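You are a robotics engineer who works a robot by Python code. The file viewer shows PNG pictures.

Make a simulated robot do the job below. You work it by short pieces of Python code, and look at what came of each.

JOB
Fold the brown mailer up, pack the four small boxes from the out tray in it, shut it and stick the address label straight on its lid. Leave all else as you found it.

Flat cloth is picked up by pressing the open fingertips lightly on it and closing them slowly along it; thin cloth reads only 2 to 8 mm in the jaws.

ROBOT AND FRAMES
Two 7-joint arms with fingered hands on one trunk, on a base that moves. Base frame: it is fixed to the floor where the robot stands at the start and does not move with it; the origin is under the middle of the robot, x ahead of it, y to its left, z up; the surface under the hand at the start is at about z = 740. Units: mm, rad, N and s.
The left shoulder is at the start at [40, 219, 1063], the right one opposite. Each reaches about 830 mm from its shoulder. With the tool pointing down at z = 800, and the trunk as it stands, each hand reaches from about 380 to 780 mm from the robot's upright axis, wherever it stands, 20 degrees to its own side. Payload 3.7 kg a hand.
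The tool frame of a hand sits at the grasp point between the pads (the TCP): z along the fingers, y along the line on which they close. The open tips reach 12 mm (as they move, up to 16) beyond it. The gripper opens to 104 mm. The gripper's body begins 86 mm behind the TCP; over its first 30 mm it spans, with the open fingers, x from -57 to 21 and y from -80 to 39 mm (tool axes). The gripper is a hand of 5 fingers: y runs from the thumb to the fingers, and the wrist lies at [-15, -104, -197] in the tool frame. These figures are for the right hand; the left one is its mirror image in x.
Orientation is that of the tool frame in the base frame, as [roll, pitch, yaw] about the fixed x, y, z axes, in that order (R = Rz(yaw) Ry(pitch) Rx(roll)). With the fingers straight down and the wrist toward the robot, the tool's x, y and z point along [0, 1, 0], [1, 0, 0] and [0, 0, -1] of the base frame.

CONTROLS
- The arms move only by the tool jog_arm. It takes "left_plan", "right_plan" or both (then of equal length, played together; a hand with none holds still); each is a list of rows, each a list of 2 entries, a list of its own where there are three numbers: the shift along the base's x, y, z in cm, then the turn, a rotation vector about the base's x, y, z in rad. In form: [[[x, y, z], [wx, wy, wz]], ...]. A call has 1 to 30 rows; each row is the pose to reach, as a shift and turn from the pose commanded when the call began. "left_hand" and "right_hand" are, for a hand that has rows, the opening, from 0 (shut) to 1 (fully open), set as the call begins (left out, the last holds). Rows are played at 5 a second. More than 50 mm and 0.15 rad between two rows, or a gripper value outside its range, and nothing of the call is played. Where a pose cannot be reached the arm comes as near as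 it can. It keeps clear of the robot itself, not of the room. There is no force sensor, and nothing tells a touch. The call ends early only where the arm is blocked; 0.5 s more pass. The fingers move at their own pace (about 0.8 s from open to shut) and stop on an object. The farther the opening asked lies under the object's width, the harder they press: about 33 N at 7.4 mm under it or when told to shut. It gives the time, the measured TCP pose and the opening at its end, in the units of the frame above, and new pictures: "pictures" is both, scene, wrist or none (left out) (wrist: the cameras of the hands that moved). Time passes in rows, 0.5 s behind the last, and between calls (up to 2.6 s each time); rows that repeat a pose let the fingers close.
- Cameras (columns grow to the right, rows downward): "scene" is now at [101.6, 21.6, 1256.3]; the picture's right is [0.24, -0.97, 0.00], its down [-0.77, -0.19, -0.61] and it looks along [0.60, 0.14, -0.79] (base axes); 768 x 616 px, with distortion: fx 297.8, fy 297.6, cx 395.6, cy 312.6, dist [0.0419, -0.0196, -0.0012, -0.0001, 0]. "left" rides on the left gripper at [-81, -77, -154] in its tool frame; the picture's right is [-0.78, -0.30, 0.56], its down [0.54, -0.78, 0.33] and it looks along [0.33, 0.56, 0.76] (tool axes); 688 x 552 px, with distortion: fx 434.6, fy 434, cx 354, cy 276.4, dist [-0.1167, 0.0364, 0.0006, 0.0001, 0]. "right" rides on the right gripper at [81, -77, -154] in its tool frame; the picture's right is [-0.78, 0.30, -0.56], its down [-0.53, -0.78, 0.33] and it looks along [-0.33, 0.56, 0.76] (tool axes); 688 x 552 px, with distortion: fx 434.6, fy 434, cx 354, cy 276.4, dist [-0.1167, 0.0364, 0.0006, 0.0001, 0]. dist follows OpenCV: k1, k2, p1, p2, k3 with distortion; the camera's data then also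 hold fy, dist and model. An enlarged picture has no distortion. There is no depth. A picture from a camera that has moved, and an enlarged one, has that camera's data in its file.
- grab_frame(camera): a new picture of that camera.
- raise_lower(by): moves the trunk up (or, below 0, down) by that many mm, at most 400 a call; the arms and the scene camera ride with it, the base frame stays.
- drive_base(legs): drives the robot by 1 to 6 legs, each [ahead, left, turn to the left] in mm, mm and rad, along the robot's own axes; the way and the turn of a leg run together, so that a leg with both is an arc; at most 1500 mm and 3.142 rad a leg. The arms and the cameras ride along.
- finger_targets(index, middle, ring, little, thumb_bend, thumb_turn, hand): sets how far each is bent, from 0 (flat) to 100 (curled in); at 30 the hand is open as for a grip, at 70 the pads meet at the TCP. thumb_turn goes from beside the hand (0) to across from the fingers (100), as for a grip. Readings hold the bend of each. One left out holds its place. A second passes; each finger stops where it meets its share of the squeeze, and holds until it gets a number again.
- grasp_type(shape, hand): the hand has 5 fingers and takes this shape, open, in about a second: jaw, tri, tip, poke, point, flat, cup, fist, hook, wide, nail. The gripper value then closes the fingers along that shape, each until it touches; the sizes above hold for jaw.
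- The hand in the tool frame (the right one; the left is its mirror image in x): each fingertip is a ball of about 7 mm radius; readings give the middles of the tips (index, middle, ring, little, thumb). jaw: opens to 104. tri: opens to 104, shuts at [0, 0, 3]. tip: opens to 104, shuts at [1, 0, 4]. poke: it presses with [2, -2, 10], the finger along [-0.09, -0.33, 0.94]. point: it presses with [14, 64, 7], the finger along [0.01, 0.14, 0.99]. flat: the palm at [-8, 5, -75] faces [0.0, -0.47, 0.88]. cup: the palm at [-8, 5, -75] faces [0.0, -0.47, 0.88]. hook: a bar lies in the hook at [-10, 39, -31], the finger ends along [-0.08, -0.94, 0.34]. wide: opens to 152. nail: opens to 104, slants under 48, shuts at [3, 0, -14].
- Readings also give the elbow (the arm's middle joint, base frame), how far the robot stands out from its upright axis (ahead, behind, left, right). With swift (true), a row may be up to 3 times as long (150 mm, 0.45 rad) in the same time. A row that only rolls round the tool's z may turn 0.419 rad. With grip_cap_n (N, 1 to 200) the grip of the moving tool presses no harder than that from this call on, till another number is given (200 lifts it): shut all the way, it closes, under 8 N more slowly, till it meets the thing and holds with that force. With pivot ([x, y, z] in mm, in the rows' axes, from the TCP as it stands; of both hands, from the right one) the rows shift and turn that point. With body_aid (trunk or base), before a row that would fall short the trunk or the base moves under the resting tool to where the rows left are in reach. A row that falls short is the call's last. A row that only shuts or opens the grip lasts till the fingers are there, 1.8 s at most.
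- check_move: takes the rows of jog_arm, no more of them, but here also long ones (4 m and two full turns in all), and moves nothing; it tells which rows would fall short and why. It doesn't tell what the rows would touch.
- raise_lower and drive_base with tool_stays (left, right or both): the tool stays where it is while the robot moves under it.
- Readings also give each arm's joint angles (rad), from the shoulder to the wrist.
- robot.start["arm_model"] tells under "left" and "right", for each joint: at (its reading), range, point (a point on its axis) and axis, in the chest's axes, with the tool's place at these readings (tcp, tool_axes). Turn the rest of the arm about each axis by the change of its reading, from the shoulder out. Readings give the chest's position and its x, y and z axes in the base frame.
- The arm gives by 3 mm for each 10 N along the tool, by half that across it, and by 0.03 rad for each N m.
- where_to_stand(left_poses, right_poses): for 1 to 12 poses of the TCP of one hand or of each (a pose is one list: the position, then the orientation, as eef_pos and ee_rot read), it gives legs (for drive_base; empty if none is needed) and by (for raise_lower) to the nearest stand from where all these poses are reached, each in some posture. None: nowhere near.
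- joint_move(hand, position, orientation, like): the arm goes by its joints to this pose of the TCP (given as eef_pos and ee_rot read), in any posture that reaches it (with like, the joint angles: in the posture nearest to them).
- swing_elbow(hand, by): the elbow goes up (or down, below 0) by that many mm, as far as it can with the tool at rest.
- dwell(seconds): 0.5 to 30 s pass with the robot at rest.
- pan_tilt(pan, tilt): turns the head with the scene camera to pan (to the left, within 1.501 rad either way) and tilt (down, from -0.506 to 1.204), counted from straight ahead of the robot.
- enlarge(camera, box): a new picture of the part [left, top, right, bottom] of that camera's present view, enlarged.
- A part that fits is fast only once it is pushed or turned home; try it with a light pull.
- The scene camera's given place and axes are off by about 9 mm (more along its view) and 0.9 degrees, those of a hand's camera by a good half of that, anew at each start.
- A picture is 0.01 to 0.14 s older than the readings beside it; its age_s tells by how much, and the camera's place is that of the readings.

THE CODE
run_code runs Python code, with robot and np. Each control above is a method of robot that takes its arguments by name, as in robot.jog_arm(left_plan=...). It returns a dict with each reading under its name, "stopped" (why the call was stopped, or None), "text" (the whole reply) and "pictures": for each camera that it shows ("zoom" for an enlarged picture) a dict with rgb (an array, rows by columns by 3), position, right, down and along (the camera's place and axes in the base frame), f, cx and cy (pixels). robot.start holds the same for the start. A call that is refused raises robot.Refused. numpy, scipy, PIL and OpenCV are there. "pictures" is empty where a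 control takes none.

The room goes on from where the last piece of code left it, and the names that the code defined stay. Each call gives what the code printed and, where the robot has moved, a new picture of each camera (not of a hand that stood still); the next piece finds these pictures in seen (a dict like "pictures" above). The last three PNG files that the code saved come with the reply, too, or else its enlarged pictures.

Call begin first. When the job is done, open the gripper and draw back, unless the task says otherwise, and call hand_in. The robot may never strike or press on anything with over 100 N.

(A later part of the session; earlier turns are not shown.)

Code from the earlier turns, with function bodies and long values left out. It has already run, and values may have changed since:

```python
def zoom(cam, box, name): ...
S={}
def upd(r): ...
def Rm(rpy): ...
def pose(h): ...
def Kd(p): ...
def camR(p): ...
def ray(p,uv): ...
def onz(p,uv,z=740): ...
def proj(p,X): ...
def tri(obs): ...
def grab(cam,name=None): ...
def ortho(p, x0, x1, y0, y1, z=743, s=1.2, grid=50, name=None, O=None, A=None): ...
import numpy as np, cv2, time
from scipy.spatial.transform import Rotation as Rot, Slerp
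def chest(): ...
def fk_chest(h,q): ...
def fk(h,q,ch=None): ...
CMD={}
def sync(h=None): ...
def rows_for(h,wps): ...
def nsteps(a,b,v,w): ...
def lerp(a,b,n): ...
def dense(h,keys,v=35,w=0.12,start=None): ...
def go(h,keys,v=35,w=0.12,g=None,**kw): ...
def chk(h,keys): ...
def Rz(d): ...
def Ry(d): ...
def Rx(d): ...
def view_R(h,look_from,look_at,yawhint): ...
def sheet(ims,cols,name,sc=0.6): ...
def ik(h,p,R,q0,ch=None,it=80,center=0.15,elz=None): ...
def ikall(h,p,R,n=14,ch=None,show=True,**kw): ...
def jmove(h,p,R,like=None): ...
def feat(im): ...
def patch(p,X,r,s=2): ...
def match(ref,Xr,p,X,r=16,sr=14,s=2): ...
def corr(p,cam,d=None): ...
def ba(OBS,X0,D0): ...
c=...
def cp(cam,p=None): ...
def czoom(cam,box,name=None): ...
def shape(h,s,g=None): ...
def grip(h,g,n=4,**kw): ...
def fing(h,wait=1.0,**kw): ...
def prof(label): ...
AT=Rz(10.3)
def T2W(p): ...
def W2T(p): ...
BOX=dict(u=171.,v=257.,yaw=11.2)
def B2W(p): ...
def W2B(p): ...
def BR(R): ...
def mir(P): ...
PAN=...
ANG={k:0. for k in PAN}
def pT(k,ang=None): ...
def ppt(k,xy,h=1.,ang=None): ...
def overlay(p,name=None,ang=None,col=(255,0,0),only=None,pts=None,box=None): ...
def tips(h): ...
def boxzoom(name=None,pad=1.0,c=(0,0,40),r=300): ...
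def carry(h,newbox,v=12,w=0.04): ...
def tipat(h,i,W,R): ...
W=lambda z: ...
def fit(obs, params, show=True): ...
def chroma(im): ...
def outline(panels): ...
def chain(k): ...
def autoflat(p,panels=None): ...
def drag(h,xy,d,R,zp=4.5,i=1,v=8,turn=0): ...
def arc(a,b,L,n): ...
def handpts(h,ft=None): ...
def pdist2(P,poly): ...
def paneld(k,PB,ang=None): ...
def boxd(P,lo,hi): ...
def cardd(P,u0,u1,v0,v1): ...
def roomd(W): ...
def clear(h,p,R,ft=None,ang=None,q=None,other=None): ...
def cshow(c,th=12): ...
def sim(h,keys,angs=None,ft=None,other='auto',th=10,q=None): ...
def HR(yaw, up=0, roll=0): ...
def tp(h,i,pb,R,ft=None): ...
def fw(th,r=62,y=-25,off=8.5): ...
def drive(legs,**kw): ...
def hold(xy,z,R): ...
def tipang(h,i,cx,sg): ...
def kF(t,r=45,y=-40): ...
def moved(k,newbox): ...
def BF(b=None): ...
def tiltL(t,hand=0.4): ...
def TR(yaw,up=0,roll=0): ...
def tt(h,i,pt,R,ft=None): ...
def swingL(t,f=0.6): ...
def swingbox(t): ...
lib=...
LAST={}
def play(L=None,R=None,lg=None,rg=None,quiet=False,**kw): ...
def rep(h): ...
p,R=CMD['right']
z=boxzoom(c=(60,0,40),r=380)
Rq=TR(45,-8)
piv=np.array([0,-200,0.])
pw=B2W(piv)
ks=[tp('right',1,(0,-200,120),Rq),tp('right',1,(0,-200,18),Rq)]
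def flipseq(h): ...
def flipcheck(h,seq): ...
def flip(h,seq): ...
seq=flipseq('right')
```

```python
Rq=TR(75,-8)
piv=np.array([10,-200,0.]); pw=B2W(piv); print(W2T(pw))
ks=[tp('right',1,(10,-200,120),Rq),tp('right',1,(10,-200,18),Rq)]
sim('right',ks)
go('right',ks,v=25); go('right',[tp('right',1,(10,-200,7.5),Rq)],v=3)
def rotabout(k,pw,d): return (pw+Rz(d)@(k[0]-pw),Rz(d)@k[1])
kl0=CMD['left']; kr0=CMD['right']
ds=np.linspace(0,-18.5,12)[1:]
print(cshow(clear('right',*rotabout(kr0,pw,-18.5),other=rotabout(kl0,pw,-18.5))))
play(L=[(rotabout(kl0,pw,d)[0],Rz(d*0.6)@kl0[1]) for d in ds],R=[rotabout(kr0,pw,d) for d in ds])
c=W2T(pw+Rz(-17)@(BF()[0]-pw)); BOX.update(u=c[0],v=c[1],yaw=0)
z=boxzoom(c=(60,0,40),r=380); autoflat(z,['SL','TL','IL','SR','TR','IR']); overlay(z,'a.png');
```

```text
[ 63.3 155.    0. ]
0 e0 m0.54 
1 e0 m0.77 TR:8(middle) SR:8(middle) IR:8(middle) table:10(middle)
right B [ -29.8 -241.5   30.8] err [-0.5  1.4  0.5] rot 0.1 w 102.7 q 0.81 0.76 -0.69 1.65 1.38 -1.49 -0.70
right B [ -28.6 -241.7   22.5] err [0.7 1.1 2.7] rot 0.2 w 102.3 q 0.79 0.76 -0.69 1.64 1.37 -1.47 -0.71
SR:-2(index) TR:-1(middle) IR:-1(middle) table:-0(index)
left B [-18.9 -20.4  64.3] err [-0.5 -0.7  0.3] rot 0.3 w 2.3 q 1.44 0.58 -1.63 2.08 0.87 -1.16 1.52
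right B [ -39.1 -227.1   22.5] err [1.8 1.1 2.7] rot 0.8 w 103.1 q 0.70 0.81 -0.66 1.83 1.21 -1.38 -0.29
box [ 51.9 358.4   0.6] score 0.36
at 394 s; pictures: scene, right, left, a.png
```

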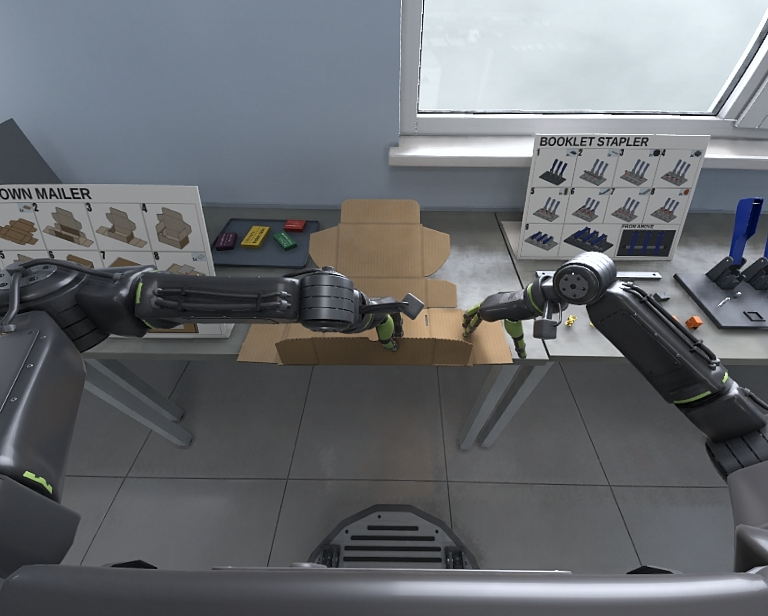

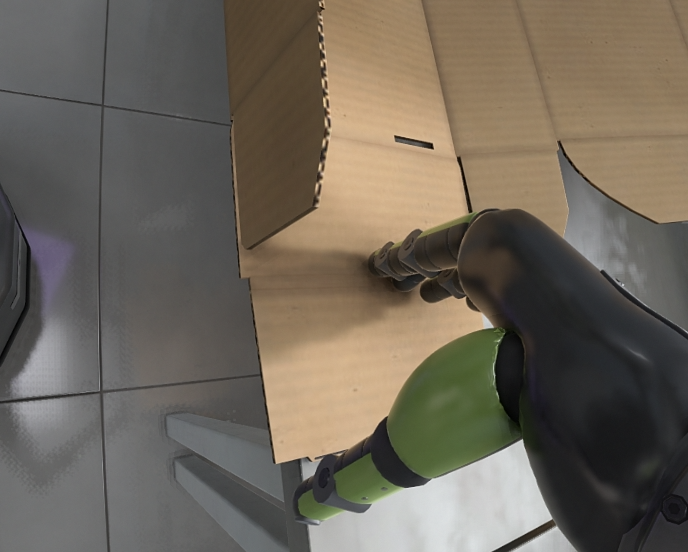

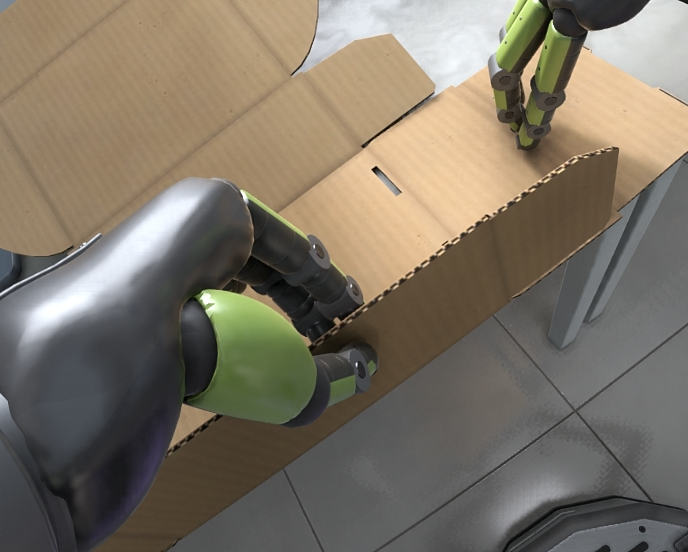

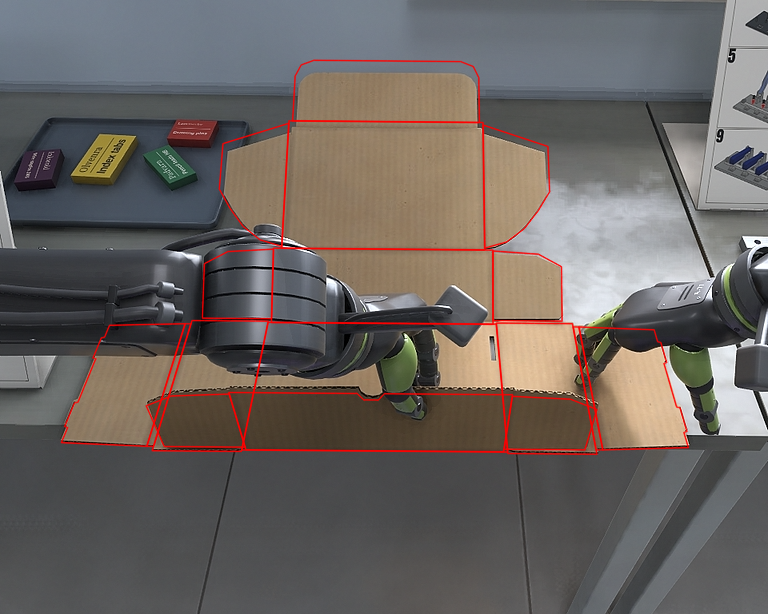

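```python
p,R=CMD['right']; go('right',[(p+[0,0,40],R),(T2W([20,40,190]),TR(60,5))],v=25,quiet=True)
fing('left',wait=0.7,index=45,middle=45,thumb_bend=45)
p,R=CMD['left']; go('left',[(p+[0,0,70],R),(T2W([-60,420,190]),TR(-35,0))],v=20,quiet=True)
fing('right',wait=0,index=0,middle=100,ring=100,little=100,thumb_bend=100,thumb_turn=80)
fing('left',wait=2.5,index=24,middle=20,ring=26,little=10,thumb_bend=0,thumb_turn=0)
drive([[105,-15,0]])
print(S['right_bend'],S['right_fingertips']); print(S['left_bend'],S['left_fingertips'])
z=boxzoom(c=(60,0,40),r=380); autoflat(z,['SL','TL','IL','SR','TR','IR']); overlay(z,'a.png'); pr=cp('right'); overlay(pr,'b.png');
```

```text
drive None [-335.8  303.5] head 0.4
[0.0, 100.0, 100.0, 100.0, 100.0, 86.0] [[11.4, 96.0, -25.6], [-9.6, -7.0, -57.8], [-25.3, -8.7, -62.8], [-35.7, -9.1, -66.8], [19.2, 35.3, -34.6]]
[24.0, 20.0, 26.0, 15.0, 0.0, 66.0] [[-7.0, 66.4, 1.3], [11.1, 76.2, 1.7], [27.8, 65.2, -1.8], [47.1, 66.8, -26.4], [-53.5, -77.9, -20.0]]
box [ 83.8 351.8  -3. ] score 0.17
at 409 s; pictures: scene, right, left, a.png, b.png
```

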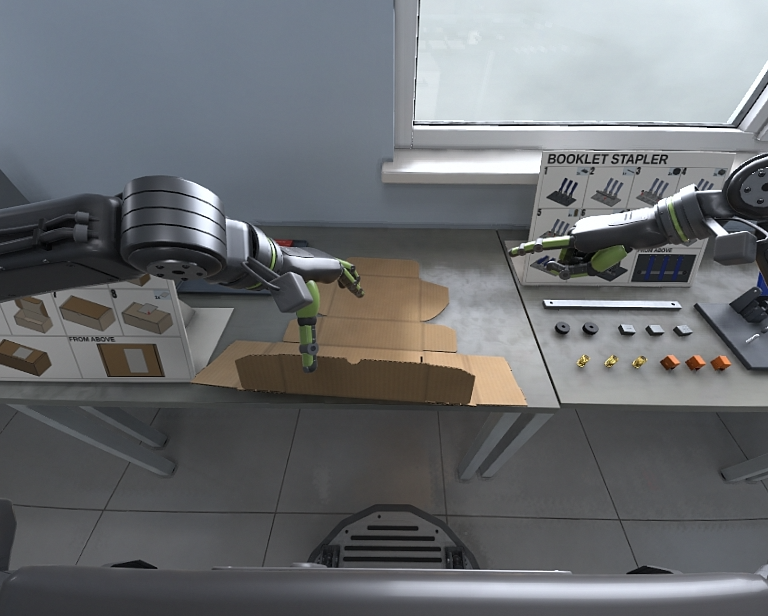

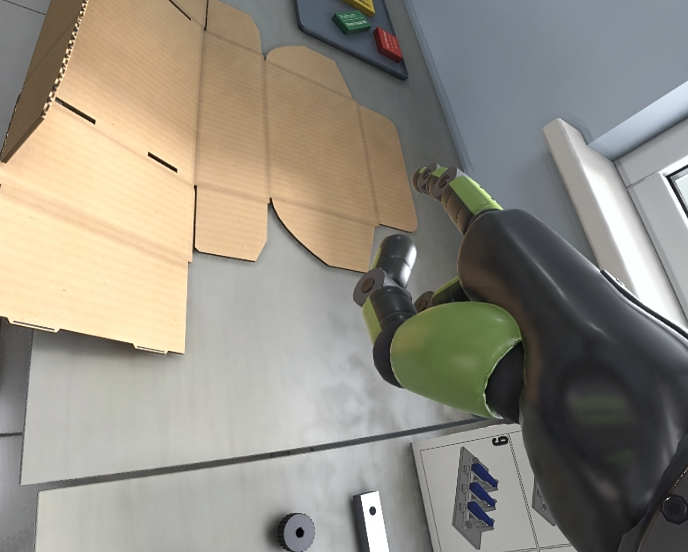

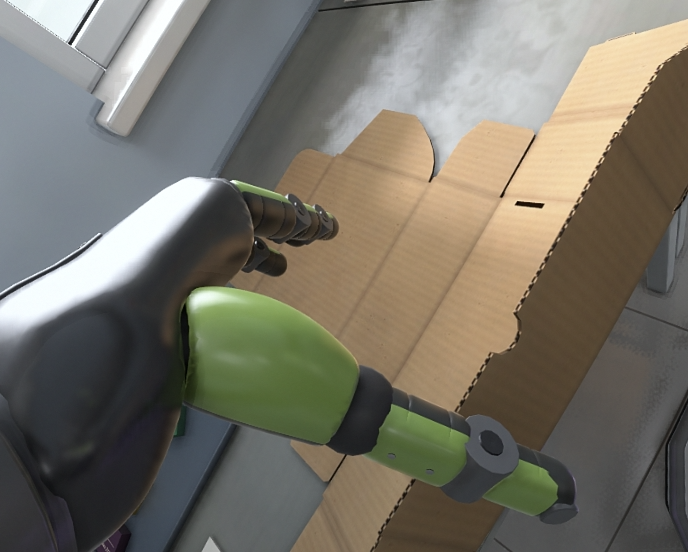

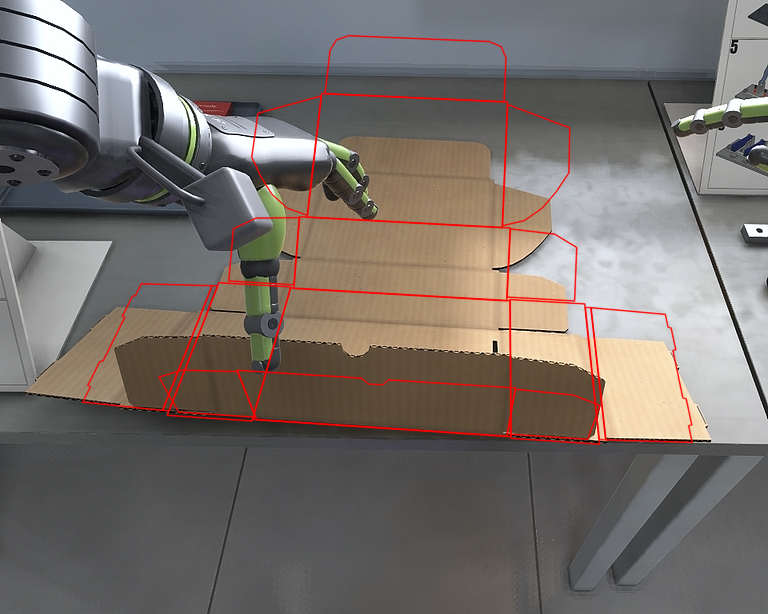

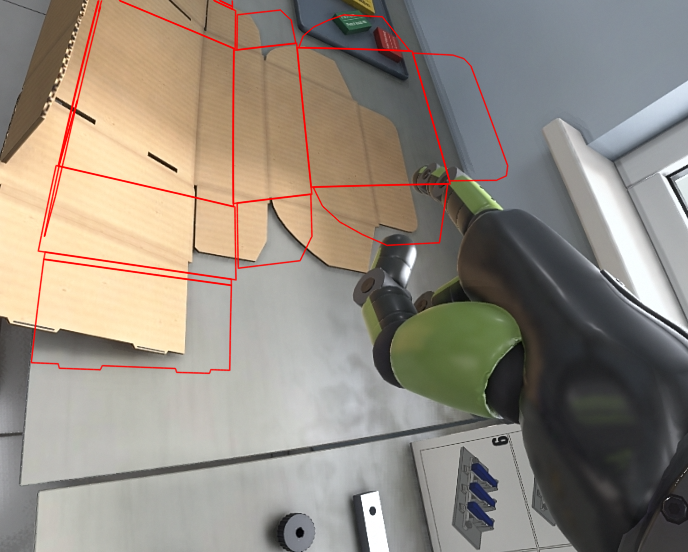

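```python
BOX.update(u=62,v=358,yaw=-3,pitch=30,z=38); ANG.update(B=30,lid=0)
fit([(z,'F',(-147,0),(356,356)),(z,'IR',(-70,-280),(710,441)),(z,'IR',(70,-280),(671,343)),(z,'IL',(-70,280),(26,394)),(z,'IL',(70,280),(118,308)),(z,'eBR',(80,-186),(568,331)),(z,'dR',(273,-176),(551,204)),(z,'lid',(301,-106),(494,179)),
 (pr,'base',(40.5,-111.5),(163,161)),(pr,'base',(-40.5,-111.5),(76,111)),(pr,'IR',(70,-280),(184,353)),(pr,'dR',(273,-176),(367,271))],['u','v','yaw','z','pitch','B','lid','F'])
print(W2T(B2W([76,0,0])))
fing('left',wait=1.5,thumb_bend=0,thumb_turn=0); print(S['left_bend'],S['left_fingertips'])
```

```text
{'u': 51.1, 'v': 362.5, 'yaw': -3.2, 'z': 34.4, 'pitch': 23.5, 'B': 2.9, 'lid': 34.9, 'F': 82.9} res [1.6 1.8 6.4 1.2 1.8 0.6 2.9 0.4 2.4 1.  2.4 3.3]
[120.7 358.6   4.1]
[24.0, 20.0, 26.0, 15.0, 0.0, 50.0] [[-7.0, 66.4, 1.3], [11.1, 76.2, 1.7], [27.8, 65.2, -1.8], [47.1, 66.8, -26.4], [-71.7, -73.0, -31.5]]
at 411 s; pictures: scene, left
```

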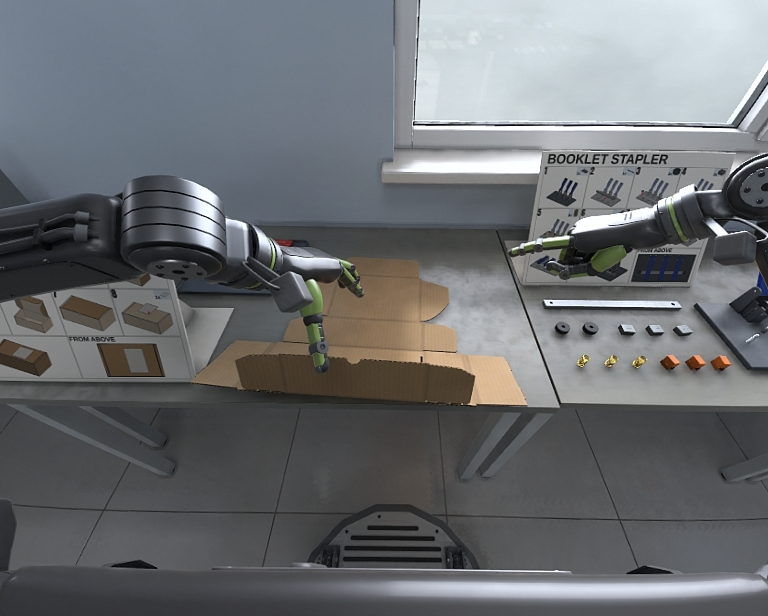

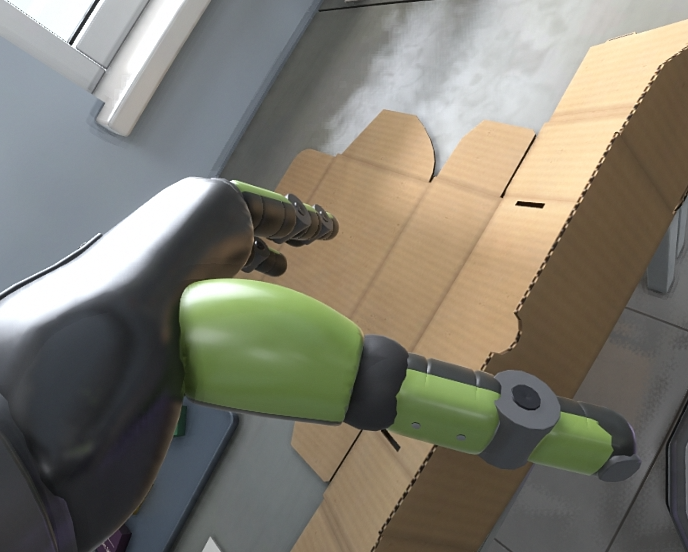

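```python
ANG.update(B=28,lid=0)
fit([(z,'F',(-147,0),(356,356)),(z,'IR',(-70,-280),(710,441)),(z,'IR',(70,-280),(671,343)),(z,'IL',(-70,280),(26,394)),(z,'IL',(70,280),(118,308)),(z,'eBR',(80,-186),(568,331)),(z,'dR',(273,-176),(551,204)),(z,'lid',(301,-106),(494,179)),
 (pr,'base',(40.5,-111.5),(163,161)),(pr,'base',(-40.5,-111.5),(76,111)),(pr,'IR',(70,-280),(184,353)),(pr,'dR',(273,-176),(367,271))],['u','v','yaw','z','pitch','B','F'])
cr=W2T(B2W([76,0,0])); print(cr)
tipped=dict(BOX); BOX.update(u=cr[0]-76,v=cr[1]+4,z=0,pitch=0)
play(L=[CMD['left']],grip_cap_n=200,quiet=True)
fing('left',wait=1.5,thumb_bend=0,thumb_turn=0); print(S['left_bend'],S['left_fingertips'])
RLh=HR(-25,8)
kL=[tp('left',1,(15,-25,150),RLh),tp('left',1,(15,-25,9),RLh)]
sim('left',kL+kL[-1:],[{'B':25},{'B':25},{'B':120,'lid':15}],th=25); print(chk('left',kL)[:100])
def kB(t,l,xf=288,y=-78,yaw=None,up=40):
    a=dict(ANG,B=t,lid=l); pb=ppt('lid',(xf,y),-7.5,a)[0]
    return tp('right',0,pb,HR(yaw or np.interp(t,[25,60,90],[75,92,97]),up))
ts=[(12,0),(25,0),(40,8),(60,15),(90,18),(118,18)]
ks=[kB(12,0,y=-215)]+[kB(*t) for t in ts]
sim('right',ks,[{'B':25}]*3+[{'B':t,'lid':l} for t,l in ts[2:]],other=kL[-1],th=20); print(chk('right',ks)[:300])
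```

```text
{'u': 51.0, 'v': 362.6, 'yaw': -3.2, 'z': 34.4, 'pitch': 23.7, 'B': 23.2, 'F': 82.7} res [1.8 1.8 6.4 1.4 1.7 1.1 5.5 1.4 2.3 0.9 2.6 3.4]
[120.5 358.6   3.8]
[24.0, 20.0, 26.0, 8.0, 0.0, 5.0] [[-7.0, 66.4, 1.3], [11.1, 76.2, 1.7], [27.8, 65.2, -1.8], [49.4, 71.0, -30.3], [-107.0, -46.0, -90.4]]
0 e98 m0.02 
1 e0 m0.03 base:-2(index) table:-0(index) F:1(thumb)
2 e0 m0.03 base:-2(index) table:-0(index) F:1(thumb) tuck:14(wrist) B:18(little) lid:22(little)
left hand would fall short: row 1, 2 (row 1: joint 4 at its end (1 is at the shoulder); short by 40.
0 e45 m0.02 parts:-40(wrist) table:-27(thumb) cardR:-3(palm)
1 e21 m0.02 table:-27(thumb) parts:-2(wrist) cardR:12(wrist)
2 e1801 m0.02 dR:-9(palm) lid:-6(index) tuck:6(index) table:19(thumb) parts:24(wrist)
3 e1709 m0.02 dR:-6(index) lid:-5(index) tuck:3(index)
4 e1616 m0.02 dR:-2(thumb) lid:-1(index) tuck:4(index)
5 e1531 m0.02 dR:-7(thumb) lid:-1(index) tuck:6(index)
6 e1546 m0.02 dR:-9(middle) lid:-1(index) tuck:6(index)
right hand would fall short: row 1, 2 (row 1: the arm is stretched; short by 40.0 mm and 0.087 rad; another posture of the arm reaches the last pose; with body_aid the robot looks for a place from which the rows are in reach)
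right fingertips at the last pose, as now bent (base frame): [[318.0, -118
at 415 s; pictures: scene, left
```

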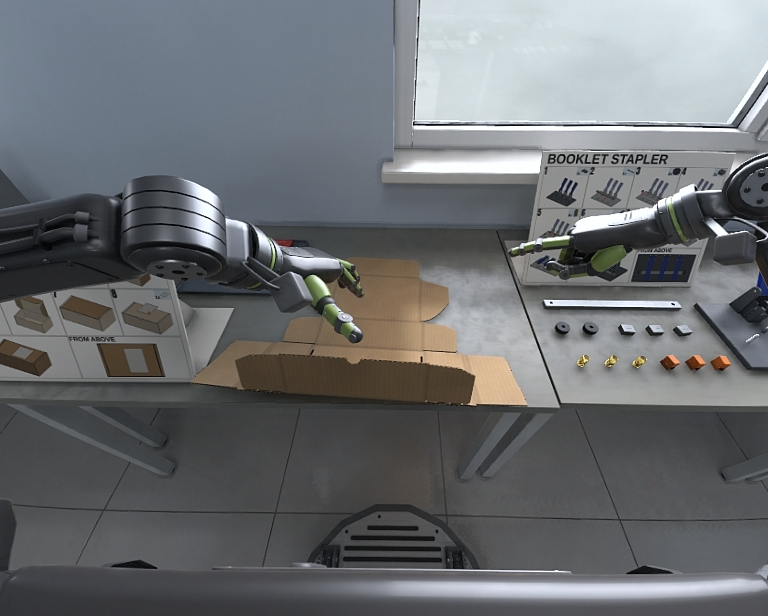

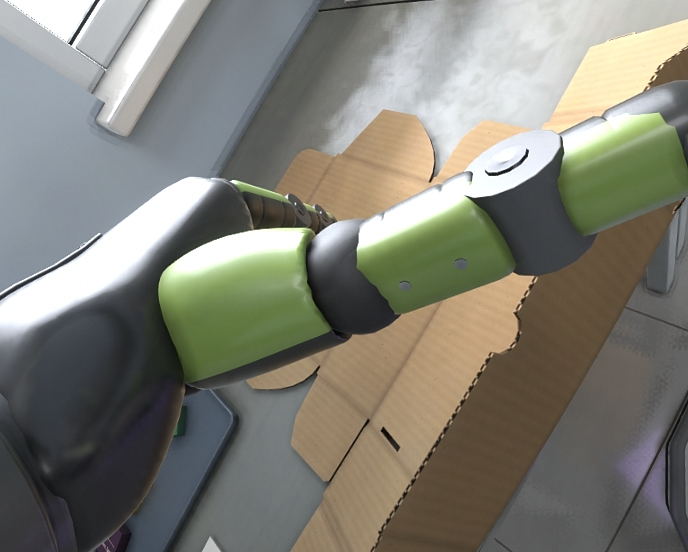

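```python
lib=r'''
def standch(u,v,hd,dz=0):
    c=T2W([u,v,0]); c[2]=S['chest position'][2]+dz; return c,Rz(10.3+hd)
def track(h,keys,ch,q0=None):
    q=np.array(q0 if q0 is not None else [1.4,0.6,-1.2,1.6,1.4,-1.3,0.2]); worst=9; emax=0; cur=None; qs=[]
    for k in keys:
        for w in ([k] if cur is None else dense(h,[k],80,0.35,start=cur)):
            q,e,m,pts=ik(h,w[0],w[1],q,ch,it=40 if cur is None else 14); m=min(m,q[3]-0.3); worst=min(worst,m); emax=max(emax,e)
        cur=k; qs.append(q)
    return (worst if emax<3 else -emax/100),qs
def stands(kL,kR,cands):
    out=[]
    for c in cands:
        ch=standch(*c); a=track('left',kL,ch)[0] if kL else 9; b=track('right',kR,ch)[0] if kR else 9; out.append((round(min(a,b),2),round(a,2),round(b,2),c))
    out.sort(reverse=True)
    for o in out[:5]: print(*o)
    return out
def goto(u,v,hd):
    x,y,th=S['robot x, y, heading']; W=T2W([u,v,0]); d=Rz(-np.degrees(th))@np.array([W[0]-x,W[1]-y,0]); dth=np.radians(10.3+hd)-th
    legs=[]
    if np.hypot(d[0],d[1])>5: legs.append([float(d[0]),float(d[1]),0])
    if abs(dth)>0.02: legs.append([0,0,float(dth)])
    return drive(legs)
def ridecheck(u,v,hd,n=6):
    x,y,th=S['robot x, y, heading']; c0=np.array([x,y,0.]); W=T2W([u,v,0]); W[2]=0; dth=10.3+hd-np.degrees(th); worst={}
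    for a,b in [(t,0) for t in np.linspace(0,1,n)]+[(1,t) for t in np.linspace(0,1,n)]:
        c=c0+(W-c0)*a; Rr=Rz(dth*b)
        for h in ('left','right'):
            nme,P,r=handpts(h); p,R=pose(h); _,_,pts,_=fk(h,S[h+'_joint angles'])
            Wp=np.vstack([P@R.T+p,np.linspace(pts[3],pts[5],10),np.linspace(pts[2],pts[3],6)]); r=np.r_[r,[50]*10,[58]*6]
            Wp=(Wp-c0)@Rr.T+c; ds=roomd(Wp); PB=W2B(Wp)
            for k in PAN: ds[k]=paneld(k,PB)
            for k,d in ds.items(): worst[h+k]=min(worst.get(h+k,1e9),(d-r).min())
    w=sorted((round(v),k) for k,v in worst.items()); print('ride',w[:4]); return w[0][0]
'''
open('lib7.py','w').write(lib); exec(lib)
fing('right',wait=2.5,index=0,middle=0,ring=0,little=0,thumb_bend=0,thumb_turn=0); print(S['right_bend'],S['right_fingertips'])
ANG['F']=85
RLh=HR(-30,0)
kL=[tp('left',1,(20,-25,150),RLh),tp('left',1,(20,-25,9),RLh)]
def kB(t,l,xf=305,y=-75,yaw=None,up=None):
    a=dict(ANG,B=t,lid=l); pb=ppt('tuck',(xf,y),-7.5,a)[0]
    return tp('right',0,pb,HR(yaw or np.interp(t,[25,60,90],[80,94,98]),up or np.interp(t,[20,60,90],[32,36,25])))
ts=[(15,0),(22,0),(40,8),(60,15),(90,18),(118,18)]
ks=[kB(15,0,y=-205)]+[kB(*t) for t in ts]
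t0=time.time()
o=stands(kL,ks,[(u,v,hd,dz) for u in (-400,-340,-290) for v in (170,260) for hd in (15,30) for dz in (0,-80)]); print(time.time()-t0)
```

```text
[0.0, 11.0, 12.0, 10.0, 0.0, 6.0] [[11.4, 96.0, -25.6], [-11.3, 92.1, -9.7], [-30.8, 83.9, -14.6], [-51.1, 69.6, -32.1], [106.9, -47.5, -89.1]]
0.2 0.64 0.2 (-400, 170, 30, -80)
0.18 0.18 0.21 (-340, 170, 15, 0)
0.18 0.18 0.19 (-340, 170, 15, -80)
0.15 0.18 0.15 (-340, 260, 15, -80)
0.02 0.63 0.02 (-400, 260, 30, -80)
4.97969126701355
at 418 s; pictures: scene, right
```

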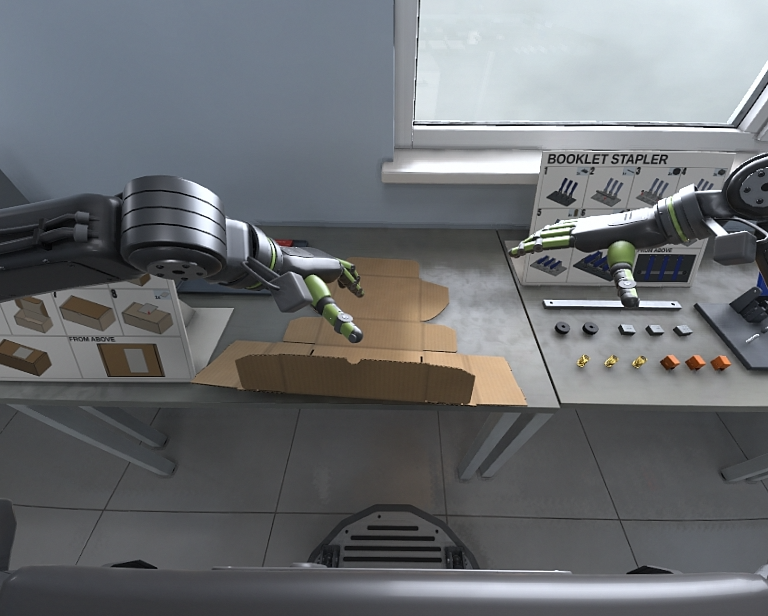

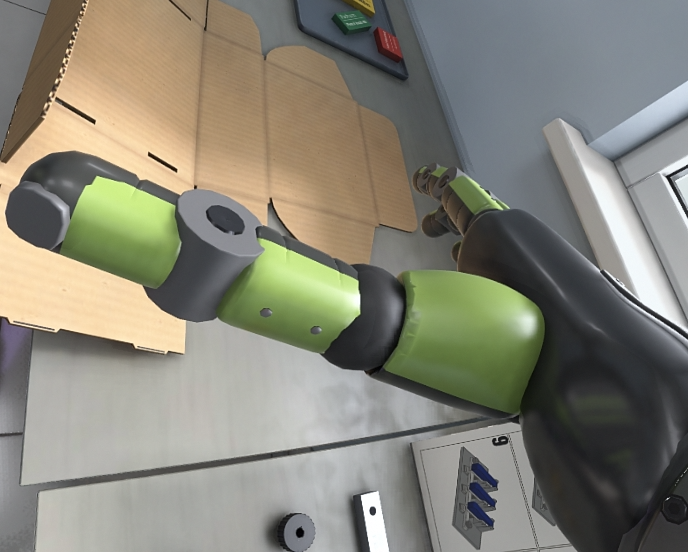

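```python
def fing(h,wait=0.5,n=1,**kw):
    for i in range(n): upd(robot.finger_targets(hand=h,**kw))
    if wait: upd(robot.dwell(seconds=wait))
fing('right',index=0,middle=0,ring=0,little=0,thumb_bend=0,thumb_turn=0); print(S['right_bend'])
ks=[kB(15,0,y=-205,yaw=75)]+[kB(*t,yaw=np.interp(t[0],[25,60,90],[75,90,92])) for t in ts]
o=stands(kL,ks,[(u,v,hd,dz) for u in (-440,-400,-360) for v in (100,170) for hd in (20,32) for dz in (0,-80)])
def simat(h,keys,st,angs=None,other=None,th=15,ft=None):
    ch=standch(*st); m,qs=track(h,keys,ch,S[h+'_joint angles']); old=S['chest position'],S['chest axes']; S['chest position'],S['chest axes']=ch[0],ch[1].T
    try:
        for i,(k,q) in enumerate(zip(keys,qs)):
            a=dict(ANG); a.update(angs[i] if angs else {}); print(i,' '.join('%.1f'%x for x in q),cshow(clear(h,k[0],k[1],ft,a,q,other),th))
    finally: S['chest position'],S['chest axes']=old
st=o[0][3]
simat('right',ks,st,[{'B':22}]*3+[{'B':t,'lid':l} for t,l in ts[2:]],other=kL[-1]); simat('left',kL,st,[{'B':22},{'B':120,'lid':18}])
```

```text
[0.0, 0.0, 0.0, 0.0, 0.0, 6.0]
0.28 0.74 0.28 (-440, 100, 32, -80)
0.24 0.55 0.24 (-400, 100, 20, -80)
0.24 0.48 0.24 (-400, 170, 20, -80)
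0.23 0.73 0.23 (-440, 170, 32, -80)
0.21 0.4 0.21 (-360, 100, 20, 0)
0 0.8 0.7 -0.0 0.7 1.6 -1.2 -1.3 cardR:4(palm) parts:4(wrist)
1 1.0 0.4 -0.1 0.6 1.4 -1.1 -1.3 dR:12(palm) parts:19(fore) cardR:28(wrist)
2 1.0 0.5 -0.1 0.7 1.4 -1.1 -1.2 tuck:-9(index) lid:-8(index) dR:-5(index) parts:21(fore)
3 0.9 0.5 -0.1 1.0 1.5 -1.2 -1.0 tuck:-7(index) lid:-2(index) dR:1(index) parts:40(fore)
4 0.9 0.6 -0.2 1.3 1.6 -1.3 -0.8 tuck:-1(index) lid:0(index) dR:6(index)
5 0.9 0.8 -0.3 1.8 1.6 -1.3 -0.3 tuck:-1(index) lid:0(index) dR:13(index)
6 0.7 0.9 -0.4 2.2 1.4 -1.1 -0.1 tuck:-1(index) lid:0(index) dR:13(index)
0 1.6 0.4 -1.3 1.5 1.6 -1.2 -0.1 
1 1.3 0.5 -1.3 1.6 1.4 -1.1 -0.1 tuck:-42(wrist) lid:-6(wrist) base:-1(middle) table:1(middle) B:7(little) F:9(thumb)
at 420 s; pictures: scene
```

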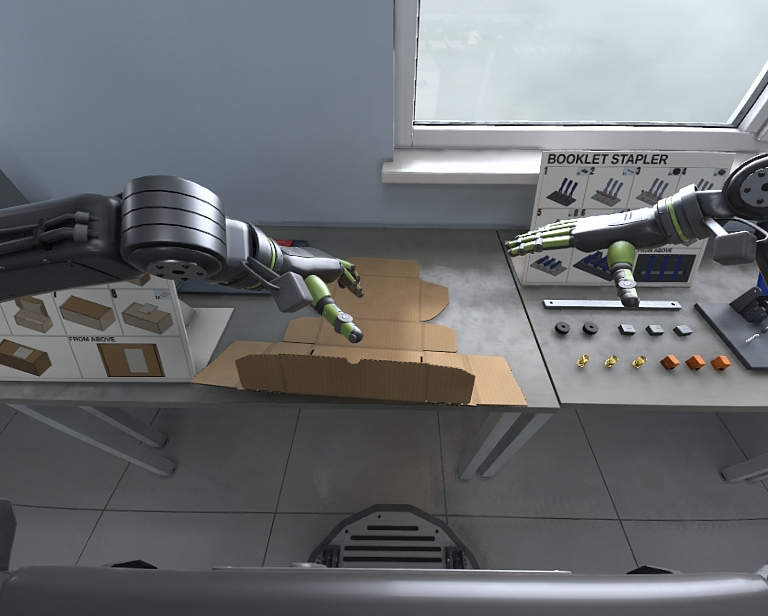

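```python
def kB(t,l,xf=312,y=-75,yaw=None,up=None,off=-7.5):
    a=dict(ANG,B=t,lid=l); pb=ppt('tuck',(xf,y),off,a)[0]
    return tp('right',0,pb,HR(yaw or np.interp(t,[22,60,90],[78,90,92]),up or np.interp(t,[18,30,60,90],[25,33,36,25])))
ts=[(16,0),(22,0),(40,8),(60,15),(80,18),(98,18)]
ks=[kB(40,0,y=-135,yaw=78,up=20),kB(16,0,y=-135)]+[kB(*t) for t in ts]
st=(-410,130,28,0)
simat('right',ks,st,[{'B':22}]*4+[{'B':t,'lid':l} for t,l in ts[2:]],other=kL[-1]); simat('left',kL,st,[{'B':22},{'B':98,'lid':18}],th=40)
flatb=dict(BOX); BOX.update(tipped); ANG['B']=23
ridecheck(*st[:3]); BOX.update(flatb)
```

```text
0 0.8 0.7 -0.4 1.1 1.6 -1.2 -0.9 
1 1.0 0.5 -0.3 0.5 1.6 -1.2 -1.5 cardR:20(wrist)
2 1.1 0.4 -0.3 0.3 1.5 -1.1 -1.5 tuck:11(index) lid:12(index) dR:13(index) cardR:32(wrist)
3 1.0 0.4 -0.2 0.6 1.5 -1.1 -1.4 tuck:-9(index) lid:2(index) dR:5(index)
4 0.8 0.5 -0.2 1.0 1.6 -1.2 -1.2 tuck:-6(index) lid:5(index) dR:9(index)
5 0.7 0.6 -0.2 1.4 1.6 -1.2 -0.9 tuck:-1(index) lid:5(index) dR:12(index)
6 0.6 0.7 -0.2 1.8 1.6 -1.2 -0.6 tuck:-1(index) lid:5(index)
7 0.5 0.8 -0.3 2.1 1.5 -1.1 -0.3 tuck:-1(index) lid:5(index)
0 1.5 0.6 -1.3 1.8 1.4 -1.1 0.1 
1 1.2 0.6 -1.4 1.8 1.2 -0.9 0.1 base:-1(middle) table:1(middle) F:9(thumb) B:26(little) lid:38(little)
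ride [(39, 'leftF'), (45, 'lefteFR'), (95, 'lefteFL'), (114, 'leftbase')]
at 420 s; pictures: none, as the robot has not moved
```

```python
go('left',[(CMD['left'][0]+[0,0,50],None)],quiet=True)
go('right',[(CMD['right'][0]+AT@[-60,40,20],None)],quiet=True)
BOX.update(tipped); w=ridecheck(-390,130,28); BOX.update(flatb)
assert w>40
goto(-390,130,28)
def look(c=(40,0,40),tilt=None):
    x,y,th=S['robot x, y, heading']; W=B2W(c); d=W[:2]-[x,y]; pan=np.arctan2(d[1],d[0])-th
    tl=tilt or min(1.2,np.arctan2(S['chest position'][2]+190-W[2],np.linalg.norm(d)-100)); upd(robot.pan_tilt(pan=float(pan),tilt=float(tl)))
look()
go('left',[tp('left',1,(25,-25,150),RLh),tp('left',1,(27,-25,45),RLh)],v=25)
go('left',[tp('left',1,(21,-25,12),RLh)],v=6); go('left',[tp('left',1,(20,-25,2),RLh)],v=4); print(W2B(tips('left')))
ANG.update(B=22,lid=-3)
z=boxzoom(c=(60,0,40),r=380); autoflat(z,['SL','TL','IL','SR','TR','IR']); overlay(z,'a.png');
```

```text
ride [(91, 'leftF'), (97, 'lefteFR'), (121, 'lefteFL'), (122, 'righteFR')]
drive None [-391.6  130.3] head 28.0
left B [-44.4   4.5  46.6] err [ 0.1  1.  -0.1] rot 0.2 w 159.5 q 1.39 0.65 -1.58 1.86 1.28 -0.86 0.19
left B [-50.4   4.8  12.1] err [ 0.1  1.3 -1.6] rot 0.3 w 159.5 q 1.34 0.66 -1.63 1.86 1.22 -0.79 0.21
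left B [-50.4   4.8   7.5] err [1.1 1.3 3.8] rot 1.1 w 159.5 q 1.32 0.66 -1.63 1.85 1.19 -0.77 0.20
[[   3.5  -34.6    7.5]
 [  21.   -24.1   10. ]
 [  19.9   -3.8   10.6]
 [  35.3   12.2   39.3]
 [-145.5  -63.9   96.8]]
box [ 44.4 363.7  -3.4] score 0.35
at 431 s; pictures: scene, right, left, a.png
```

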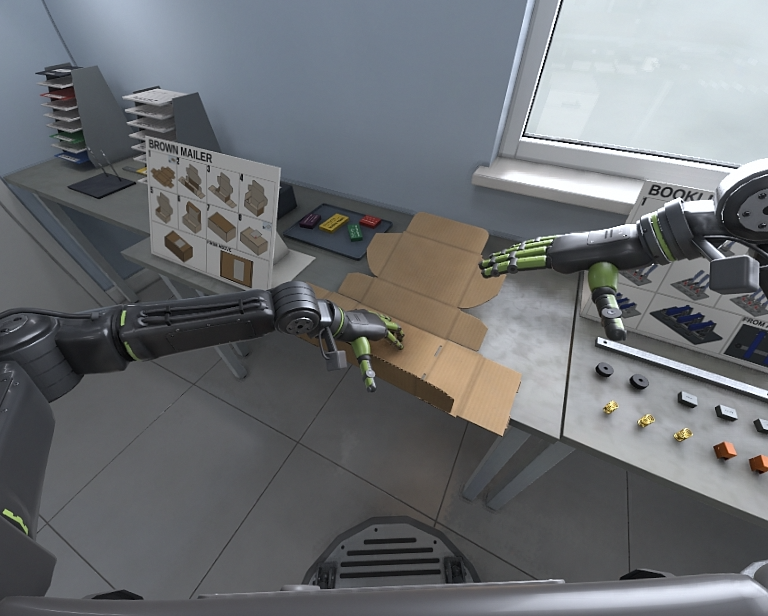

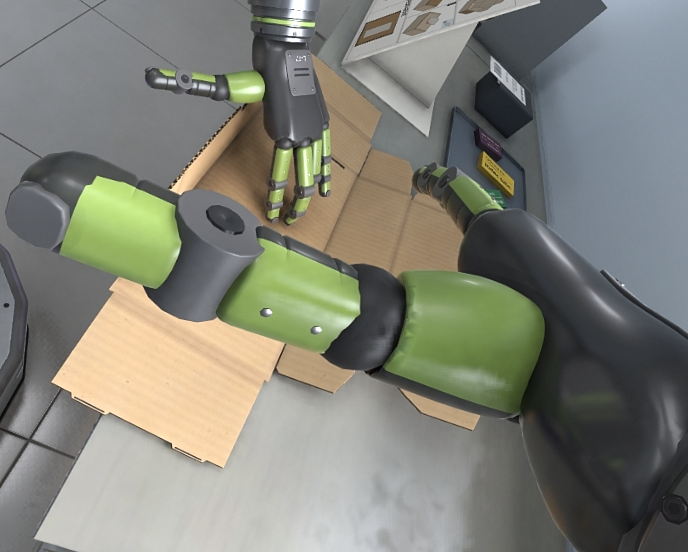

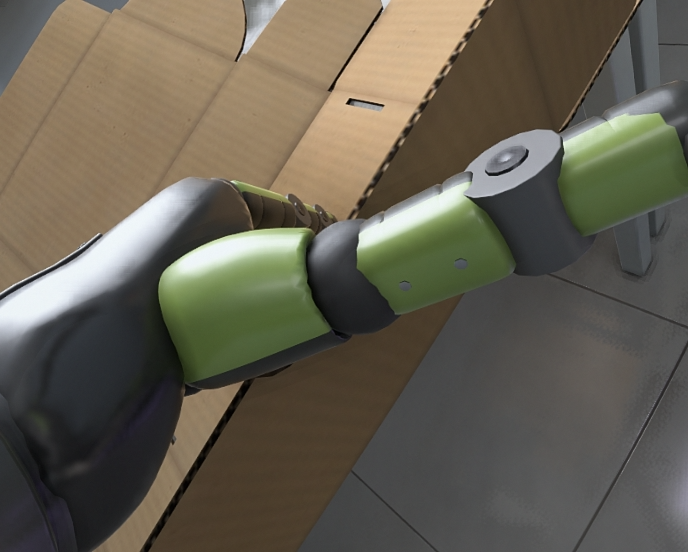

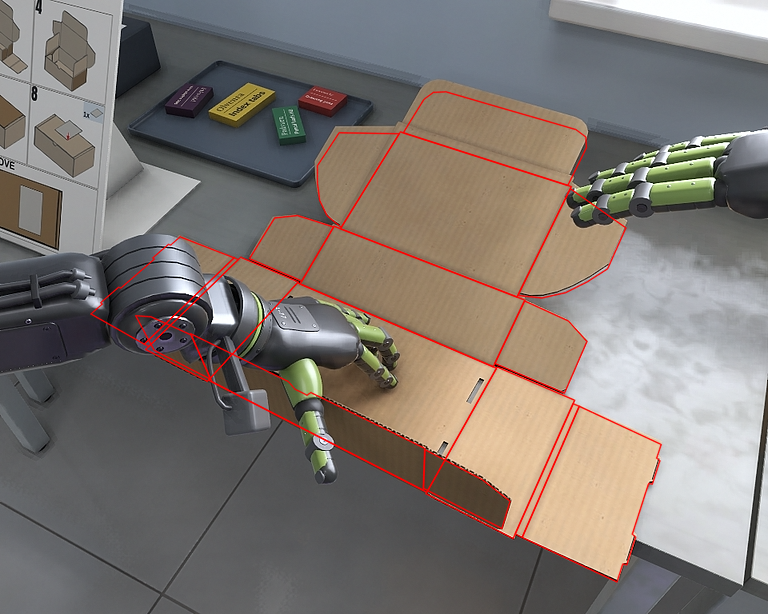

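```python
ANG.update(B=22,lid=-1)
go('left',[tp('left',1,(20,-25,-2),RLh)],v=4,quiet=True)
ks=[kB(40,0,y=-135,yaw=78,up=20),kB(15,0,y=-135)]+[kB(*t) for t in [(15,0),(22,0),(30,4),(40,8),(50,12),(60,15)]]
go('right',ks[:3],v=18)
go('right',ks[3:],v=9,w=0.05)
ANG.update(B=60,lid=12)
z=boxzoom(c=(60,0,80),r=380); overlay(z,'a.png'); rep('left')
```

```text
right B [ 300.7 -153.4  -11.1] err [-0.8 -1.5 -1.2] rot 0.3 w 168.0 q 0.90 0.48 -0.33 0.67 1.57 -1.06 -1.31
right B [ 173.9 -139.1  140.7] err [-1.6 -1.5 -1.1] rot 0.3 w 169.7 q 0.65 0.68 -0.25 1.50 1.71 -1.11 -0.87
left B [-49.1   3.7   3.8] err [2.4 0.  6.8] rot 2.1 w 162.7 q 1.30 0.67 -1.63 1.85 1.16 -0.75 0.21
at 444 s; pictures: scene, right, left, a.png
```

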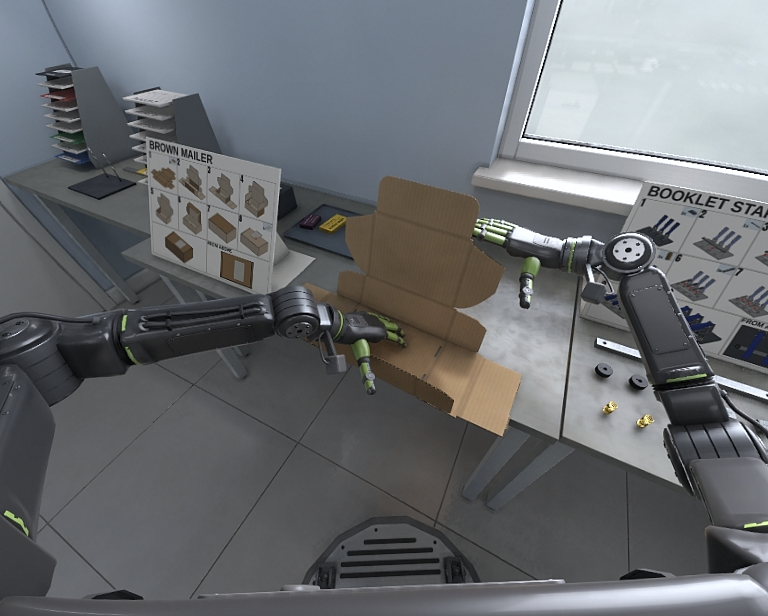

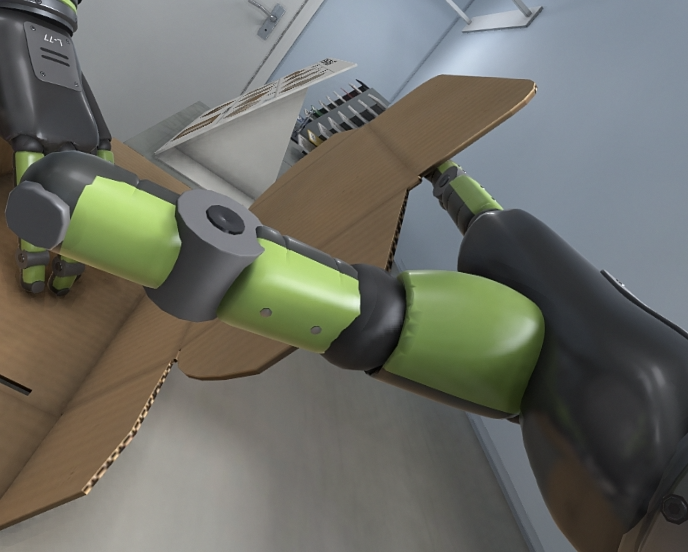

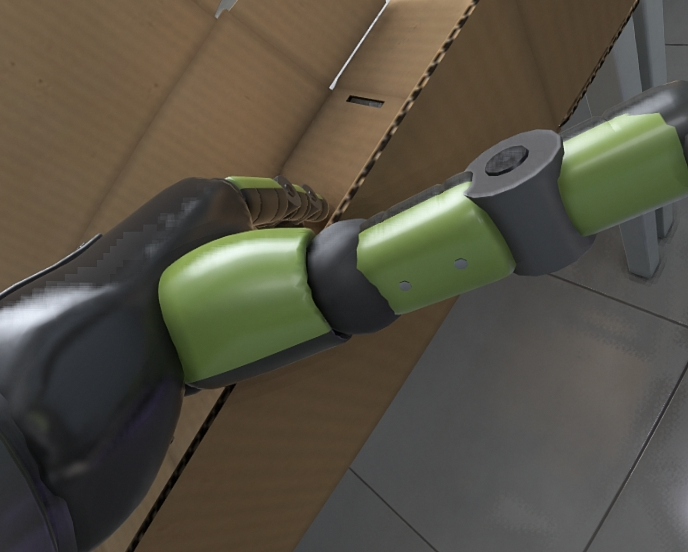

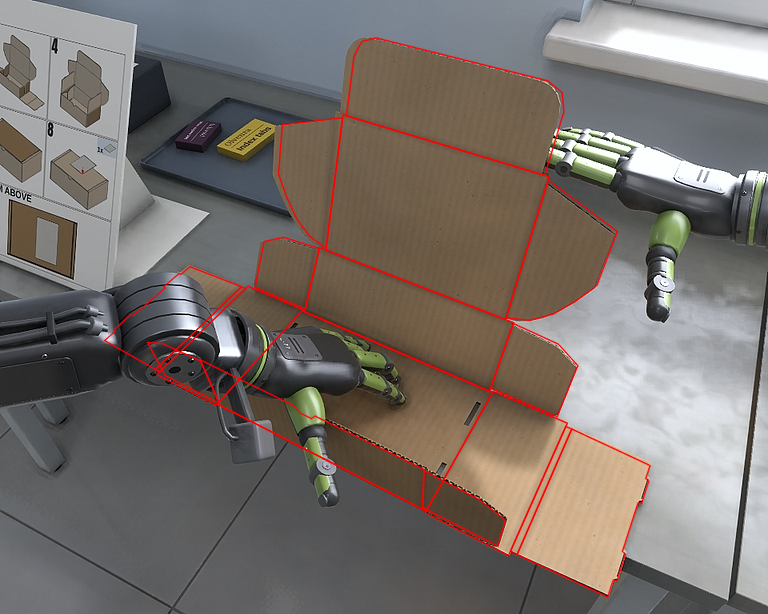

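```python
def kB2(t,l,xf,yaw,up,y=-80,off=-8.5):
    a=dict(ANG,B=t,lid=l); pb=ppt('tuck',(xf,y),off,a)[0]
    return tp('right',0,pb,HR(yaw,up))
seq=[(72,14,312,96,34),(80,14,290,100,30),(84,10,240,100,26),(88,8,195,100,24),(100,8,195,100,20),(112,8,195,98,18),(124,8,195,96,16)]
ks=[kB2(*s) for s in seq]
sim('right',ks,[{'B':s[0],'lid':s[1]} for s in seq],th=20); print(chk('right',ks)[:200])
for B,l in ((112,8),(124,8)):
    print(cshow(clear('left',*pose('left'),ang=dict(ANG,B=B,lid=l),q=S['left_joint angles']),30))
```

```text
0 e0 m0.81 tuck:0(index) lid:5(index) dR:10(index)
1 e0 m0.77 lid:0(index) tuck:5(index) dR:6(index)
2 e0 m0.79 lid:0(index) dR:6(index)
3 e0 m0.83 lid:0(index) dR:6(index)
4 e0 m0.79 lid:0(index) dR:7(index)
5 e0 m0.65 lid:0(index) dR:7(index)
6 e0 m0.54 lid:0(index) dR:8(index) B:15(middle)
every row is in reach
right fingertips at the last pose, as now bent (base frame): [[392.0, -114.0, 835.0], [403.0, -101.0, 829.0], [424.0, -106.0, 832.0], [450.0, -125.0, 837.0], [324.0, -289.0, 855.
base:-3(ring) table:-1(ring) F:1(thumb) B:14(little) lid:23(little)
tuck:-14(wrist) base:-3(ring) table:-1(ring) F:1(thumb) B:4(little) lid:5(palm)
at 444 s; pictures: scene, right
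```

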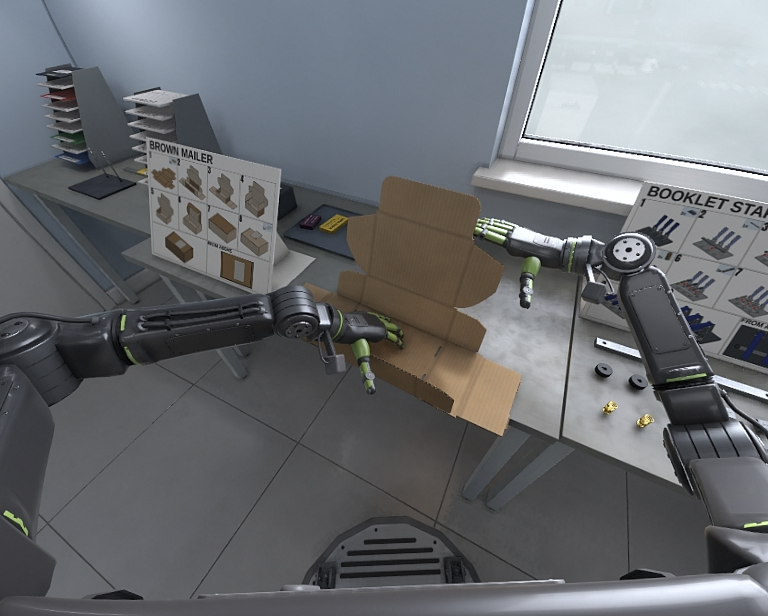

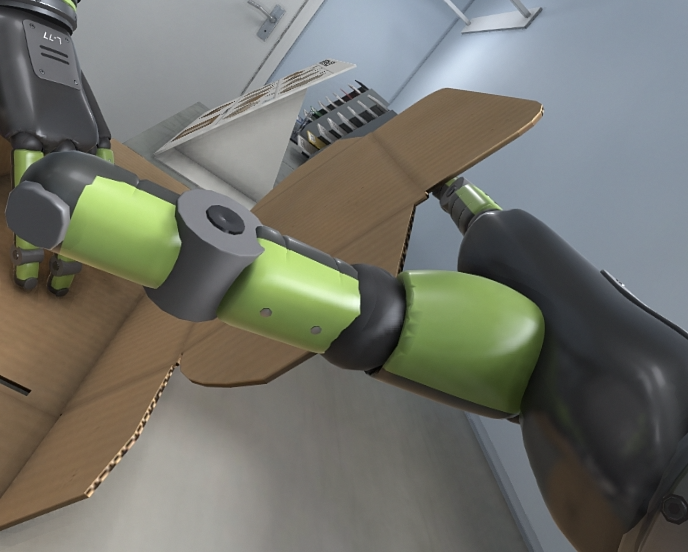

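```python
go('right',ks[:6],v=10,w=0.05)
ANG.update(B=110,lid=6)
z=boxzoom(c=(30,0,100),r=380); overlay(z,'a.png'); rep('left'); print(W2B(tips('right'))[0],ppt('tuck',(195,-80),-8.5,dict(ANG,B=112,lid=8)))
```

```text
right B [  57.6 -166.9   50.7] err [-1.4 -1.4  0.1] rot 0.2 w 170.4 q 0.43 0.81 -0.38 1.86 1.54 -1.13 -0.70
left B [-48.2   3.7   5.2] err [3.3 0.  8.2] rot 2.7 w 162.1 q 1.30 0.67 -1.62 1.85 1.16 -0.74 0.21
[ 38.1 -84.5 108.1] [[ 34.5 -80.  113.6]]
at 449 s; pictures: scene, right, a.png
```

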